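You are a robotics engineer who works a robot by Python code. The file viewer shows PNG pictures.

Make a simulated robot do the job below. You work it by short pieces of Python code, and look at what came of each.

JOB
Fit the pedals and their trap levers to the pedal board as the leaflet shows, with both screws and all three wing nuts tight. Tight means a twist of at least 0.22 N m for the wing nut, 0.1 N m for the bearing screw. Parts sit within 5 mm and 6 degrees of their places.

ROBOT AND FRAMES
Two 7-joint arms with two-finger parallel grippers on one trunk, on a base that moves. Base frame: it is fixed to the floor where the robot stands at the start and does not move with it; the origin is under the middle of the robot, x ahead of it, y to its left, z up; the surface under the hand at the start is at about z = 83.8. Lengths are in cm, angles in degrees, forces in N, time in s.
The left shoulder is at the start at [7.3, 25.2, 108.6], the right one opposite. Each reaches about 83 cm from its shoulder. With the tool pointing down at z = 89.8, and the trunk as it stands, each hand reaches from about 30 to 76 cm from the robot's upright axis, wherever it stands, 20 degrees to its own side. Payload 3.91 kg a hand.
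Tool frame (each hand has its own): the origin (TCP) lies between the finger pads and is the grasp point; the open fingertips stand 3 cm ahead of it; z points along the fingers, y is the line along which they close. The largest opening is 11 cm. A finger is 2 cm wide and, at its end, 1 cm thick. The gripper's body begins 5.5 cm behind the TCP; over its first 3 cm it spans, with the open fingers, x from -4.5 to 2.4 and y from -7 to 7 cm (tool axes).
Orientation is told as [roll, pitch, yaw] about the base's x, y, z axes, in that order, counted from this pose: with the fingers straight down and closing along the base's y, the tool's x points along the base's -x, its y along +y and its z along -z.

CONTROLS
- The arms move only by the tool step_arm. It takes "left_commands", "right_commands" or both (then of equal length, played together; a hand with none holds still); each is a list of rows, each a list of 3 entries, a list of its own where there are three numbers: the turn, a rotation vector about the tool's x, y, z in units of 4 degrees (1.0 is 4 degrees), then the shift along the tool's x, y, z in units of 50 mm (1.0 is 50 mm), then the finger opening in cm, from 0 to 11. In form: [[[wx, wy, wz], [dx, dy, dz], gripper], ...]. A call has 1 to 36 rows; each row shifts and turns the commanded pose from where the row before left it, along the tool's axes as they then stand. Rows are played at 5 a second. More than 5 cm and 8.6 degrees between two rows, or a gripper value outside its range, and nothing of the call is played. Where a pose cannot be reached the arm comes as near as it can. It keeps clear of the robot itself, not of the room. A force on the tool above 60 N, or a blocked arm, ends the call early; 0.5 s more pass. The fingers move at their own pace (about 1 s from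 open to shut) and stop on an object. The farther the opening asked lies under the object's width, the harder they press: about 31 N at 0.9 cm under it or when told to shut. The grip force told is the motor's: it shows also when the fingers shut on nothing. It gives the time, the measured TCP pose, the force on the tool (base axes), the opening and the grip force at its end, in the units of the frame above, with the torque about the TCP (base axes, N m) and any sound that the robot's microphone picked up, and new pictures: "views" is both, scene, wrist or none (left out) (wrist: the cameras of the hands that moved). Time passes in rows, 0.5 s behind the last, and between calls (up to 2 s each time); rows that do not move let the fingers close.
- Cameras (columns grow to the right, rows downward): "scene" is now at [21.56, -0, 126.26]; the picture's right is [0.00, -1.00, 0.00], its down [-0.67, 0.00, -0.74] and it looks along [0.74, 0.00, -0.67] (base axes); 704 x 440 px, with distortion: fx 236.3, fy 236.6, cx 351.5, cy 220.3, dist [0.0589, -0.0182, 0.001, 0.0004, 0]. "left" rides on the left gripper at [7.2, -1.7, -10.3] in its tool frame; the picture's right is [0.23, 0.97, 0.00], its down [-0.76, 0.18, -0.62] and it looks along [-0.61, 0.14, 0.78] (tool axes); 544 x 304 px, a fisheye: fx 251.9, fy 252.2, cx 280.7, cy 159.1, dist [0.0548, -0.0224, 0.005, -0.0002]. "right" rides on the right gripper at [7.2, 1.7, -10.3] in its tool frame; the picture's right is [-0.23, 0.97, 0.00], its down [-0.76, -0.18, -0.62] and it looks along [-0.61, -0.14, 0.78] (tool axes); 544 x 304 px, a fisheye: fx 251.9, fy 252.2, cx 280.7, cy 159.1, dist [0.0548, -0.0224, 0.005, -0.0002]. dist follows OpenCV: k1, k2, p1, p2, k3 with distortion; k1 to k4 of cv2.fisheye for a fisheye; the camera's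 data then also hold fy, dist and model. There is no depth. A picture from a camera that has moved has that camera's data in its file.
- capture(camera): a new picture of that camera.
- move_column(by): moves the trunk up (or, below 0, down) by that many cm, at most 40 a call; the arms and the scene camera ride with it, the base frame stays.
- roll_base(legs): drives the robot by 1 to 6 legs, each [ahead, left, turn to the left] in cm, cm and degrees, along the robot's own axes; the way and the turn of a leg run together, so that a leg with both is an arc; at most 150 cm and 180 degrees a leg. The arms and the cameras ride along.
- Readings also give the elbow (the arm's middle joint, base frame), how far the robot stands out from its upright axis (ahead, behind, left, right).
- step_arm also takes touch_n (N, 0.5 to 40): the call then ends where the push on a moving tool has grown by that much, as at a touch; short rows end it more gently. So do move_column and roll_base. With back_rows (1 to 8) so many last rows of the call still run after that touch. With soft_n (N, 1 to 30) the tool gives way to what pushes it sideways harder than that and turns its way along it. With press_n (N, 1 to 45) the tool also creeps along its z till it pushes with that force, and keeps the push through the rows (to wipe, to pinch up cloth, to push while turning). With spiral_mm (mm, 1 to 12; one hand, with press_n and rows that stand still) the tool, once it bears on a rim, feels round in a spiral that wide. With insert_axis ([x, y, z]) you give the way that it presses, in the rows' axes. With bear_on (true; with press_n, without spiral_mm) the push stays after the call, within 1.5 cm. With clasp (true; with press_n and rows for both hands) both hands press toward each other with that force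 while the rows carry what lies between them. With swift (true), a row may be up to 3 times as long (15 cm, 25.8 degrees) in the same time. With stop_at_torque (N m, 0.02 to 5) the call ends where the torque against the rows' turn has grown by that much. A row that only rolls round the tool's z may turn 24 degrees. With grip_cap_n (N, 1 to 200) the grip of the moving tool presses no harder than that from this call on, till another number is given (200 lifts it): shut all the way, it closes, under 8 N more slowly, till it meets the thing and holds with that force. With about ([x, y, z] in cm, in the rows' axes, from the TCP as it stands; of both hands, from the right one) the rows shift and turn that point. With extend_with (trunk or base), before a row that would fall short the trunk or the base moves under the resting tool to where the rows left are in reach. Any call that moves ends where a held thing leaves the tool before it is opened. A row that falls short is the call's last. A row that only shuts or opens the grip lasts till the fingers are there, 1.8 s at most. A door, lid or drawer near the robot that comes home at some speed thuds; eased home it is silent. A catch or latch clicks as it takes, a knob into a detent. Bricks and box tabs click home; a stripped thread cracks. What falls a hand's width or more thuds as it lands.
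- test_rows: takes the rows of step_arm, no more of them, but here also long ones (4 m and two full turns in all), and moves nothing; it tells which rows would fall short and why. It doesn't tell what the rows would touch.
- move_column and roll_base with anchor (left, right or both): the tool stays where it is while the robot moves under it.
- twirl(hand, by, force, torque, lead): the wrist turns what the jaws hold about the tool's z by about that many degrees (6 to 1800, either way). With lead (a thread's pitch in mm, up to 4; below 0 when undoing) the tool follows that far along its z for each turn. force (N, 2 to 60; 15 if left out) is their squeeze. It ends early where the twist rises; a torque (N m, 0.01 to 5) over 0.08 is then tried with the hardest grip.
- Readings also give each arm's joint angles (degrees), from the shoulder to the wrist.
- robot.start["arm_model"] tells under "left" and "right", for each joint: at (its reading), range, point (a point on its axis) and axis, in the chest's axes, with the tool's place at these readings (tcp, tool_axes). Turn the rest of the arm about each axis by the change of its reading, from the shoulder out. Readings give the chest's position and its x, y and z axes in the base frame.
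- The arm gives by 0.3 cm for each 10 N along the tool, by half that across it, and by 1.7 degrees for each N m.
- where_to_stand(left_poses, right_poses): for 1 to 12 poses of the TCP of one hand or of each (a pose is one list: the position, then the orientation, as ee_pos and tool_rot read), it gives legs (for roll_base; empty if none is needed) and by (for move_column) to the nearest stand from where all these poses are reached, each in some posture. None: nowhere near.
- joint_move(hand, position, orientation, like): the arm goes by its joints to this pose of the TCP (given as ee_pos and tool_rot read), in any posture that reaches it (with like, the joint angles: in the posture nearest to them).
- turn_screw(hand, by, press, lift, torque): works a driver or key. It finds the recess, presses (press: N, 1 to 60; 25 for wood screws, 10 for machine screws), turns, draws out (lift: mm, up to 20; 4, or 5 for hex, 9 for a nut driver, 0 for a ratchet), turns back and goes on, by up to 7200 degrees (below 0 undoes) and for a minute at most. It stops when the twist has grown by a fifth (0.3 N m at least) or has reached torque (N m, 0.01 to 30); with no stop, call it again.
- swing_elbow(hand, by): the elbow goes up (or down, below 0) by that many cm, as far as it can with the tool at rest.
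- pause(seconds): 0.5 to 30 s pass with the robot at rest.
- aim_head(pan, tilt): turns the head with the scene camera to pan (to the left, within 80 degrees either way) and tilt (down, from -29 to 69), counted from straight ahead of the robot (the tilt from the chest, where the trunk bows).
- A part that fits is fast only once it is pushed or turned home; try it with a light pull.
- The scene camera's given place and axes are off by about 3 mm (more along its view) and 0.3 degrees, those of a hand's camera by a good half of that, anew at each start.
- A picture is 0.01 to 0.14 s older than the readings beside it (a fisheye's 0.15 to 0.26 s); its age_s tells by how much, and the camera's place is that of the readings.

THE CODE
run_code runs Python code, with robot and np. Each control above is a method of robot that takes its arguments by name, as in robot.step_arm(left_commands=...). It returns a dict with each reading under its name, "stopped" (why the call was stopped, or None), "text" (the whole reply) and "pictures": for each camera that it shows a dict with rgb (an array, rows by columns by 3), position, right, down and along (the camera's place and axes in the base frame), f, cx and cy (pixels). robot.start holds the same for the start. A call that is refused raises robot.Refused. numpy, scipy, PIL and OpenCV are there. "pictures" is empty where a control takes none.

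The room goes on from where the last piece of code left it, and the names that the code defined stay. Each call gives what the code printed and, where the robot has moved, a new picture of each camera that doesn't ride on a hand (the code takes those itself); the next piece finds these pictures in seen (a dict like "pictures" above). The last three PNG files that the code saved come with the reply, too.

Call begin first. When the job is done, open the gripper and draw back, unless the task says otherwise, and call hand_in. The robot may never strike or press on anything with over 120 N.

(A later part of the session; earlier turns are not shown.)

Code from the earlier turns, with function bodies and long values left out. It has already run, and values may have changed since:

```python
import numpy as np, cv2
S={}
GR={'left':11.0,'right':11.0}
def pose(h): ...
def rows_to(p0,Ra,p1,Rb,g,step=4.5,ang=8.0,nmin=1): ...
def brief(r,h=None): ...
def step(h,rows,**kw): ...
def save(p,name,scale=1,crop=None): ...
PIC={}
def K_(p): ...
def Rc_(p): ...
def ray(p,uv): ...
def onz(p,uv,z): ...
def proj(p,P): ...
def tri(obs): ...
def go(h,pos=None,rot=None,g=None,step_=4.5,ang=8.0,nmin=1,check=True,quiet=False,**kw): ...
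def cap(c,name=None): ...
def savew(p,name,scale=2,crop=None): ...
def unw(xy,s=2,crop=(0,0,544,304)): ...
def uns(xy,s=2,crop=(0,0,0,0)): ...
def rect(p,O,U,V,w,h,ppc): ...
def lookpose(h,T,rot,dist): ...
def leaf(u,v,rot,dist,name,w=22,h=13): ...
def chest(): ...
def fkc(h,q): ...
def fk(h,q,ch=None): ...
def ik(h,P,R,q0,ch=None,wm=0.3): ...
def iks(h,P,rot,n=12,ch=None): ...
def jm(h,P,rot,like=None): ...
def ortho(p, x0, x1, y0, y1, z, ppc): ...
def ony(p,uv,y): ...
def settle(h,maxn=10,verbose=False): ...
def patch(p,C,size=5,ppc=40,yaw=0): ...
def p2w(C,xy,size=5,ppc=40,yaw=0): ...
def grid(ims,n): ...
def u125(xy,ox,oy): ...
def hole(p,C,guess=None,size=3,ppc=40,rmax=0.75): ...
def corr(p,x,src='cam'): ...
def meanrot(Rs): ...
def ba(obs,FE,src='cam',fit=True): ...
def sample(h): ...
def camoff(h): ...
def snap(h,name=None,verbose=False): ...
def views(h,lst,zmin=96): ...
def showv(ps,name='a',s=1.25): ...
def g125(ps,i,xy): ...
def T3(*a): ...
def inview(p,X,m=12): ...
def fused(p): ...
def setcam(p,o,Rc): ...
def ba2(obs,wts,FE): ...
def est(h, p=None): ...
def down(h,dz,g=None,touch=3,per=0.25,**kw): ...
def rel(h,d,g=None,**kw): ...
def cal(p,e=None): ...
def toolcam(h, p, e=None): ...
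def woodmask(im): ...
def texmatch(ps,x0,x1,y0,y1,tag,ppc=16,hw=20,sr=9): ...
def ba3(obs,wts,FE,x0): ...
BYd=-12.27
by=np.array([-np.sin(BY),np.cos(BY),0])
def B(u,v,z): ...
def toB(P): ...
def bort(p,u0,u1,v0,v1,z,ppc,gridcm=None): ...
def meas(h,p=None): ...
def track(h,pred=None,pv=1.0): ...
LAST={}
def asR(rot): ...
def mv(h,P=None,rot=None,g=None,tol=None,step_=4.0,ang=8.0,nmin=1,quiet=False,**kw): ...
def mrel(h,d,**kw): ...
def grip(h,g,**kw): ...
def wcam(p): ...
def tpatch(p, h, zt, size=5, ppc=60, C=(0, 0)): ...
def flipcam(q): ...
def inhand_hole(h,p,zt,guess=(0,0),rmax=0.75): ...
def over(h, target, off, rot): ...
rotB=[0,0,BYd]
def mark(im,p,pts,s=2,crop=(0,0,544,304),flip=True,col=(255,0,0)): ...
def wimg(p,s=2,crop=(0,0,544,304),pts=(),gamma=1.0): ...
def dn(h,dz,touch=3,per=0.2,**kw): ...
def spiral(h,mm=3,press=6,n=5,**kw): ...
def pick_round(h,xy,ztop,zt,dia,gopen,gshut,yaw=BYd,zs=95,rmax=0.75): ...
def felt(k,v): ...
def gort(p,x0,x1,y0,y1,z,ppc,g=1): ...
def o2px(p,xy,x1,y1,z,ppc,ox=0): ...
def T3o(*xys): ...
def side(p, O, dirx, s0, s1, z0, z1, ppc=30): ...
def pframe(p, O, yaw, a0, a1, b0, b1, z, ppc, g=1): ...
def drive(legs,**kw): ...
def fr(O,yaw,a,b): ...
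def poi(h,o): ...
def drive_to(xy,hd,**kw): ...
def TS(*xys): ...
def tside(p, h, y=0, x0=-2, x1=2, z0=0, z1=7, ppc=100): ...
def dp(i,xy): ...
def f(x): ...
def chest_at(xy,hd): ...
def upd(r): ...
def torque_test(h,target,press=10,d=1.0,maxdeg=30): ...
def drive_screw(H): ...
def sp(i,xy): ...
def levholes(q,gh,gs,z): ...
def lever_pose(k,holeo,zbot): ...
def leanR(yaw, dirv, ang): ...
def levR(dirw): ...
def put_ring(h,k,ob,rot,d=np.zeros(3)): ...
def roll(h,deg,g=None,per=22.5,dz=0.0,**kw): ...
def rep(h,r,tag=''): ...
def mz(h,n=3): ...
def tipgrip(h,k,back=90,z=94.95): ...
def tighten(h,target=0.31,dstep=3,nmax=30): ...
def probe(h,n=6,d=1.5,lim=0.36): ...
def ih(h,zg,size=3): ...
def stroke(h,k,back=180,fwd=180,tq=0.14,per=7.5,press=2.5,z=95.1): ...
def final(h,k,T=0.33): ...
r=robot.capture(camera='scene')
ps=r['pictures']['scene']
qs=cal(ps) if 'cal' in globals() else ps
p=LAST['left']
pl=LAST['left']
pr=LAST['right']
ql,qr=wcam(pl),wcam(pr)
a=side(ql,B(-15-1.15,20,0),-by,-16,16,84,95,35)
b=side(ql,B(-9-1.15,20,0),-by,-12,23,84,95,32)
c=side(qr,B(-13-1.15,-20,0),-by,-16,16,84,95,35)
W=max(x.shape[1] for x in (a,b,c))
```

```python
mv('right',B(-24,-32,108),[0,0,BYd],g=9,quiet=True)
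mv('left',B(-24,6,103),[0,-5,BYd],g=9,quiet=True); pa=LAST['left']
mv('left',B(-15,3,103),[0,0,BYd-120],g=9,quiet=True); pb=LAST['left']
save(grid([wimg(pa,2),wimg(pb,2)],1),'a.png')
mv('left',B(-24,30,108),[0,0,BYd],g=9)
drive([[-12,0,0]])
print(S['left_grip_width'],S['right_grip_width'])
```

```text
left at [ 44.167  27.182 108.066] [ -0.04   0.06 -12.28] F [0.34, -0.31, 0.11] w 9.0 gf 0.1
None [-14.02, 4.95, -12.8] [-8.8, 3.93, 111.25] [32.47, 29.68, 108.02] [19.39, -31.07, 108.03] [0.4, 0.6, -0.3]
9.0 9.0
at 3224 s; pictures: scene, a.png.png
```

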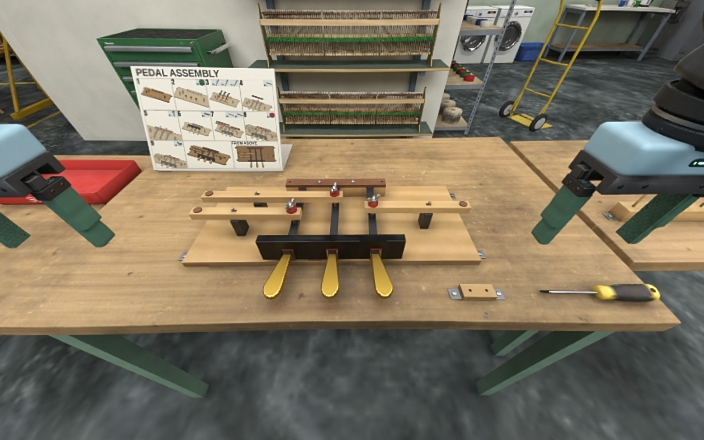

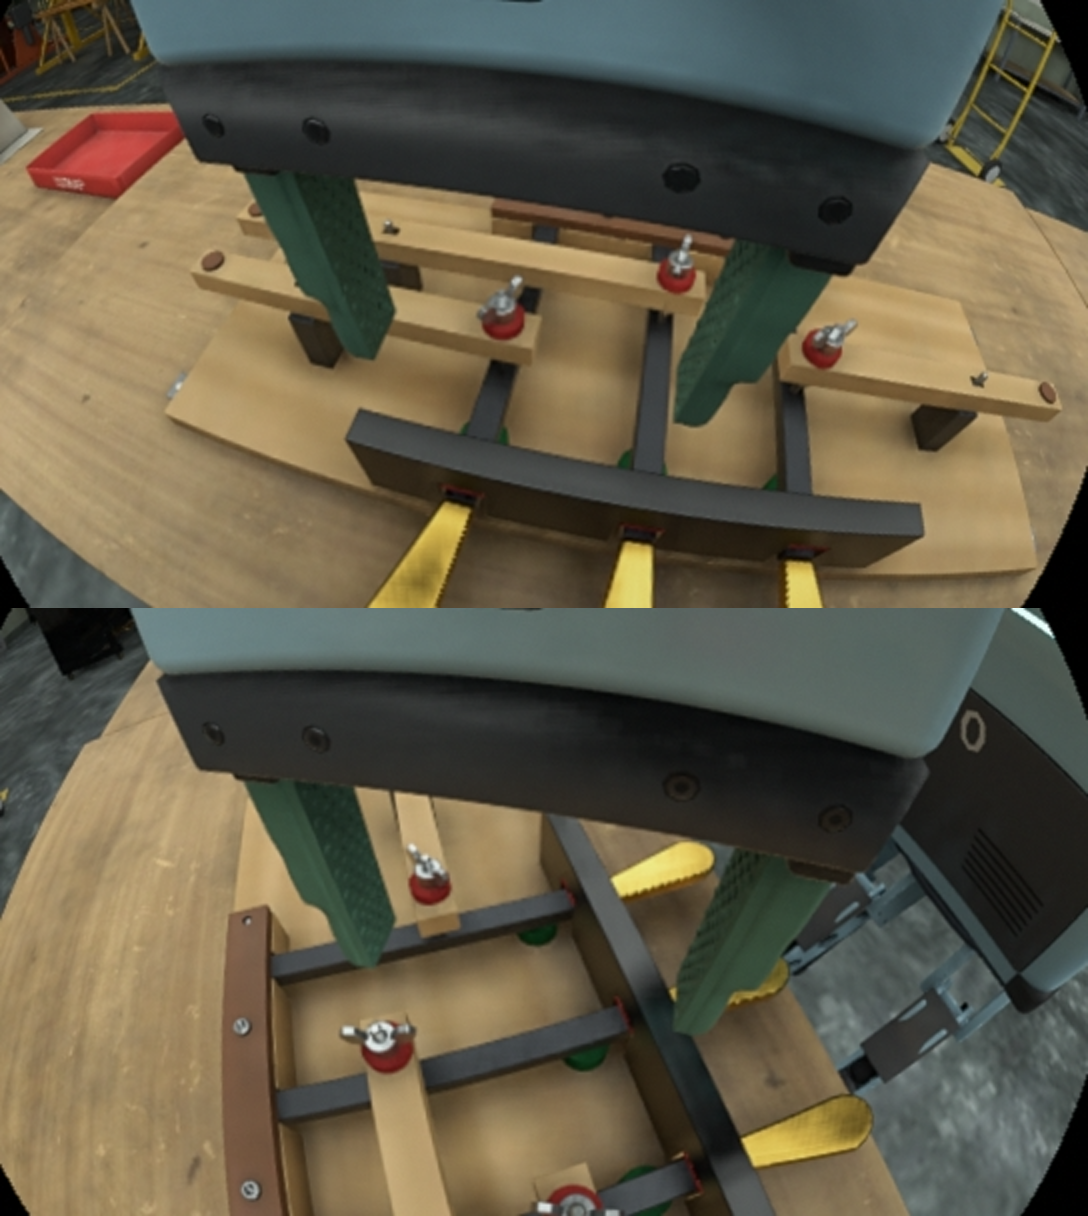

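Request:
hand_in()

```text
Handed in.
```

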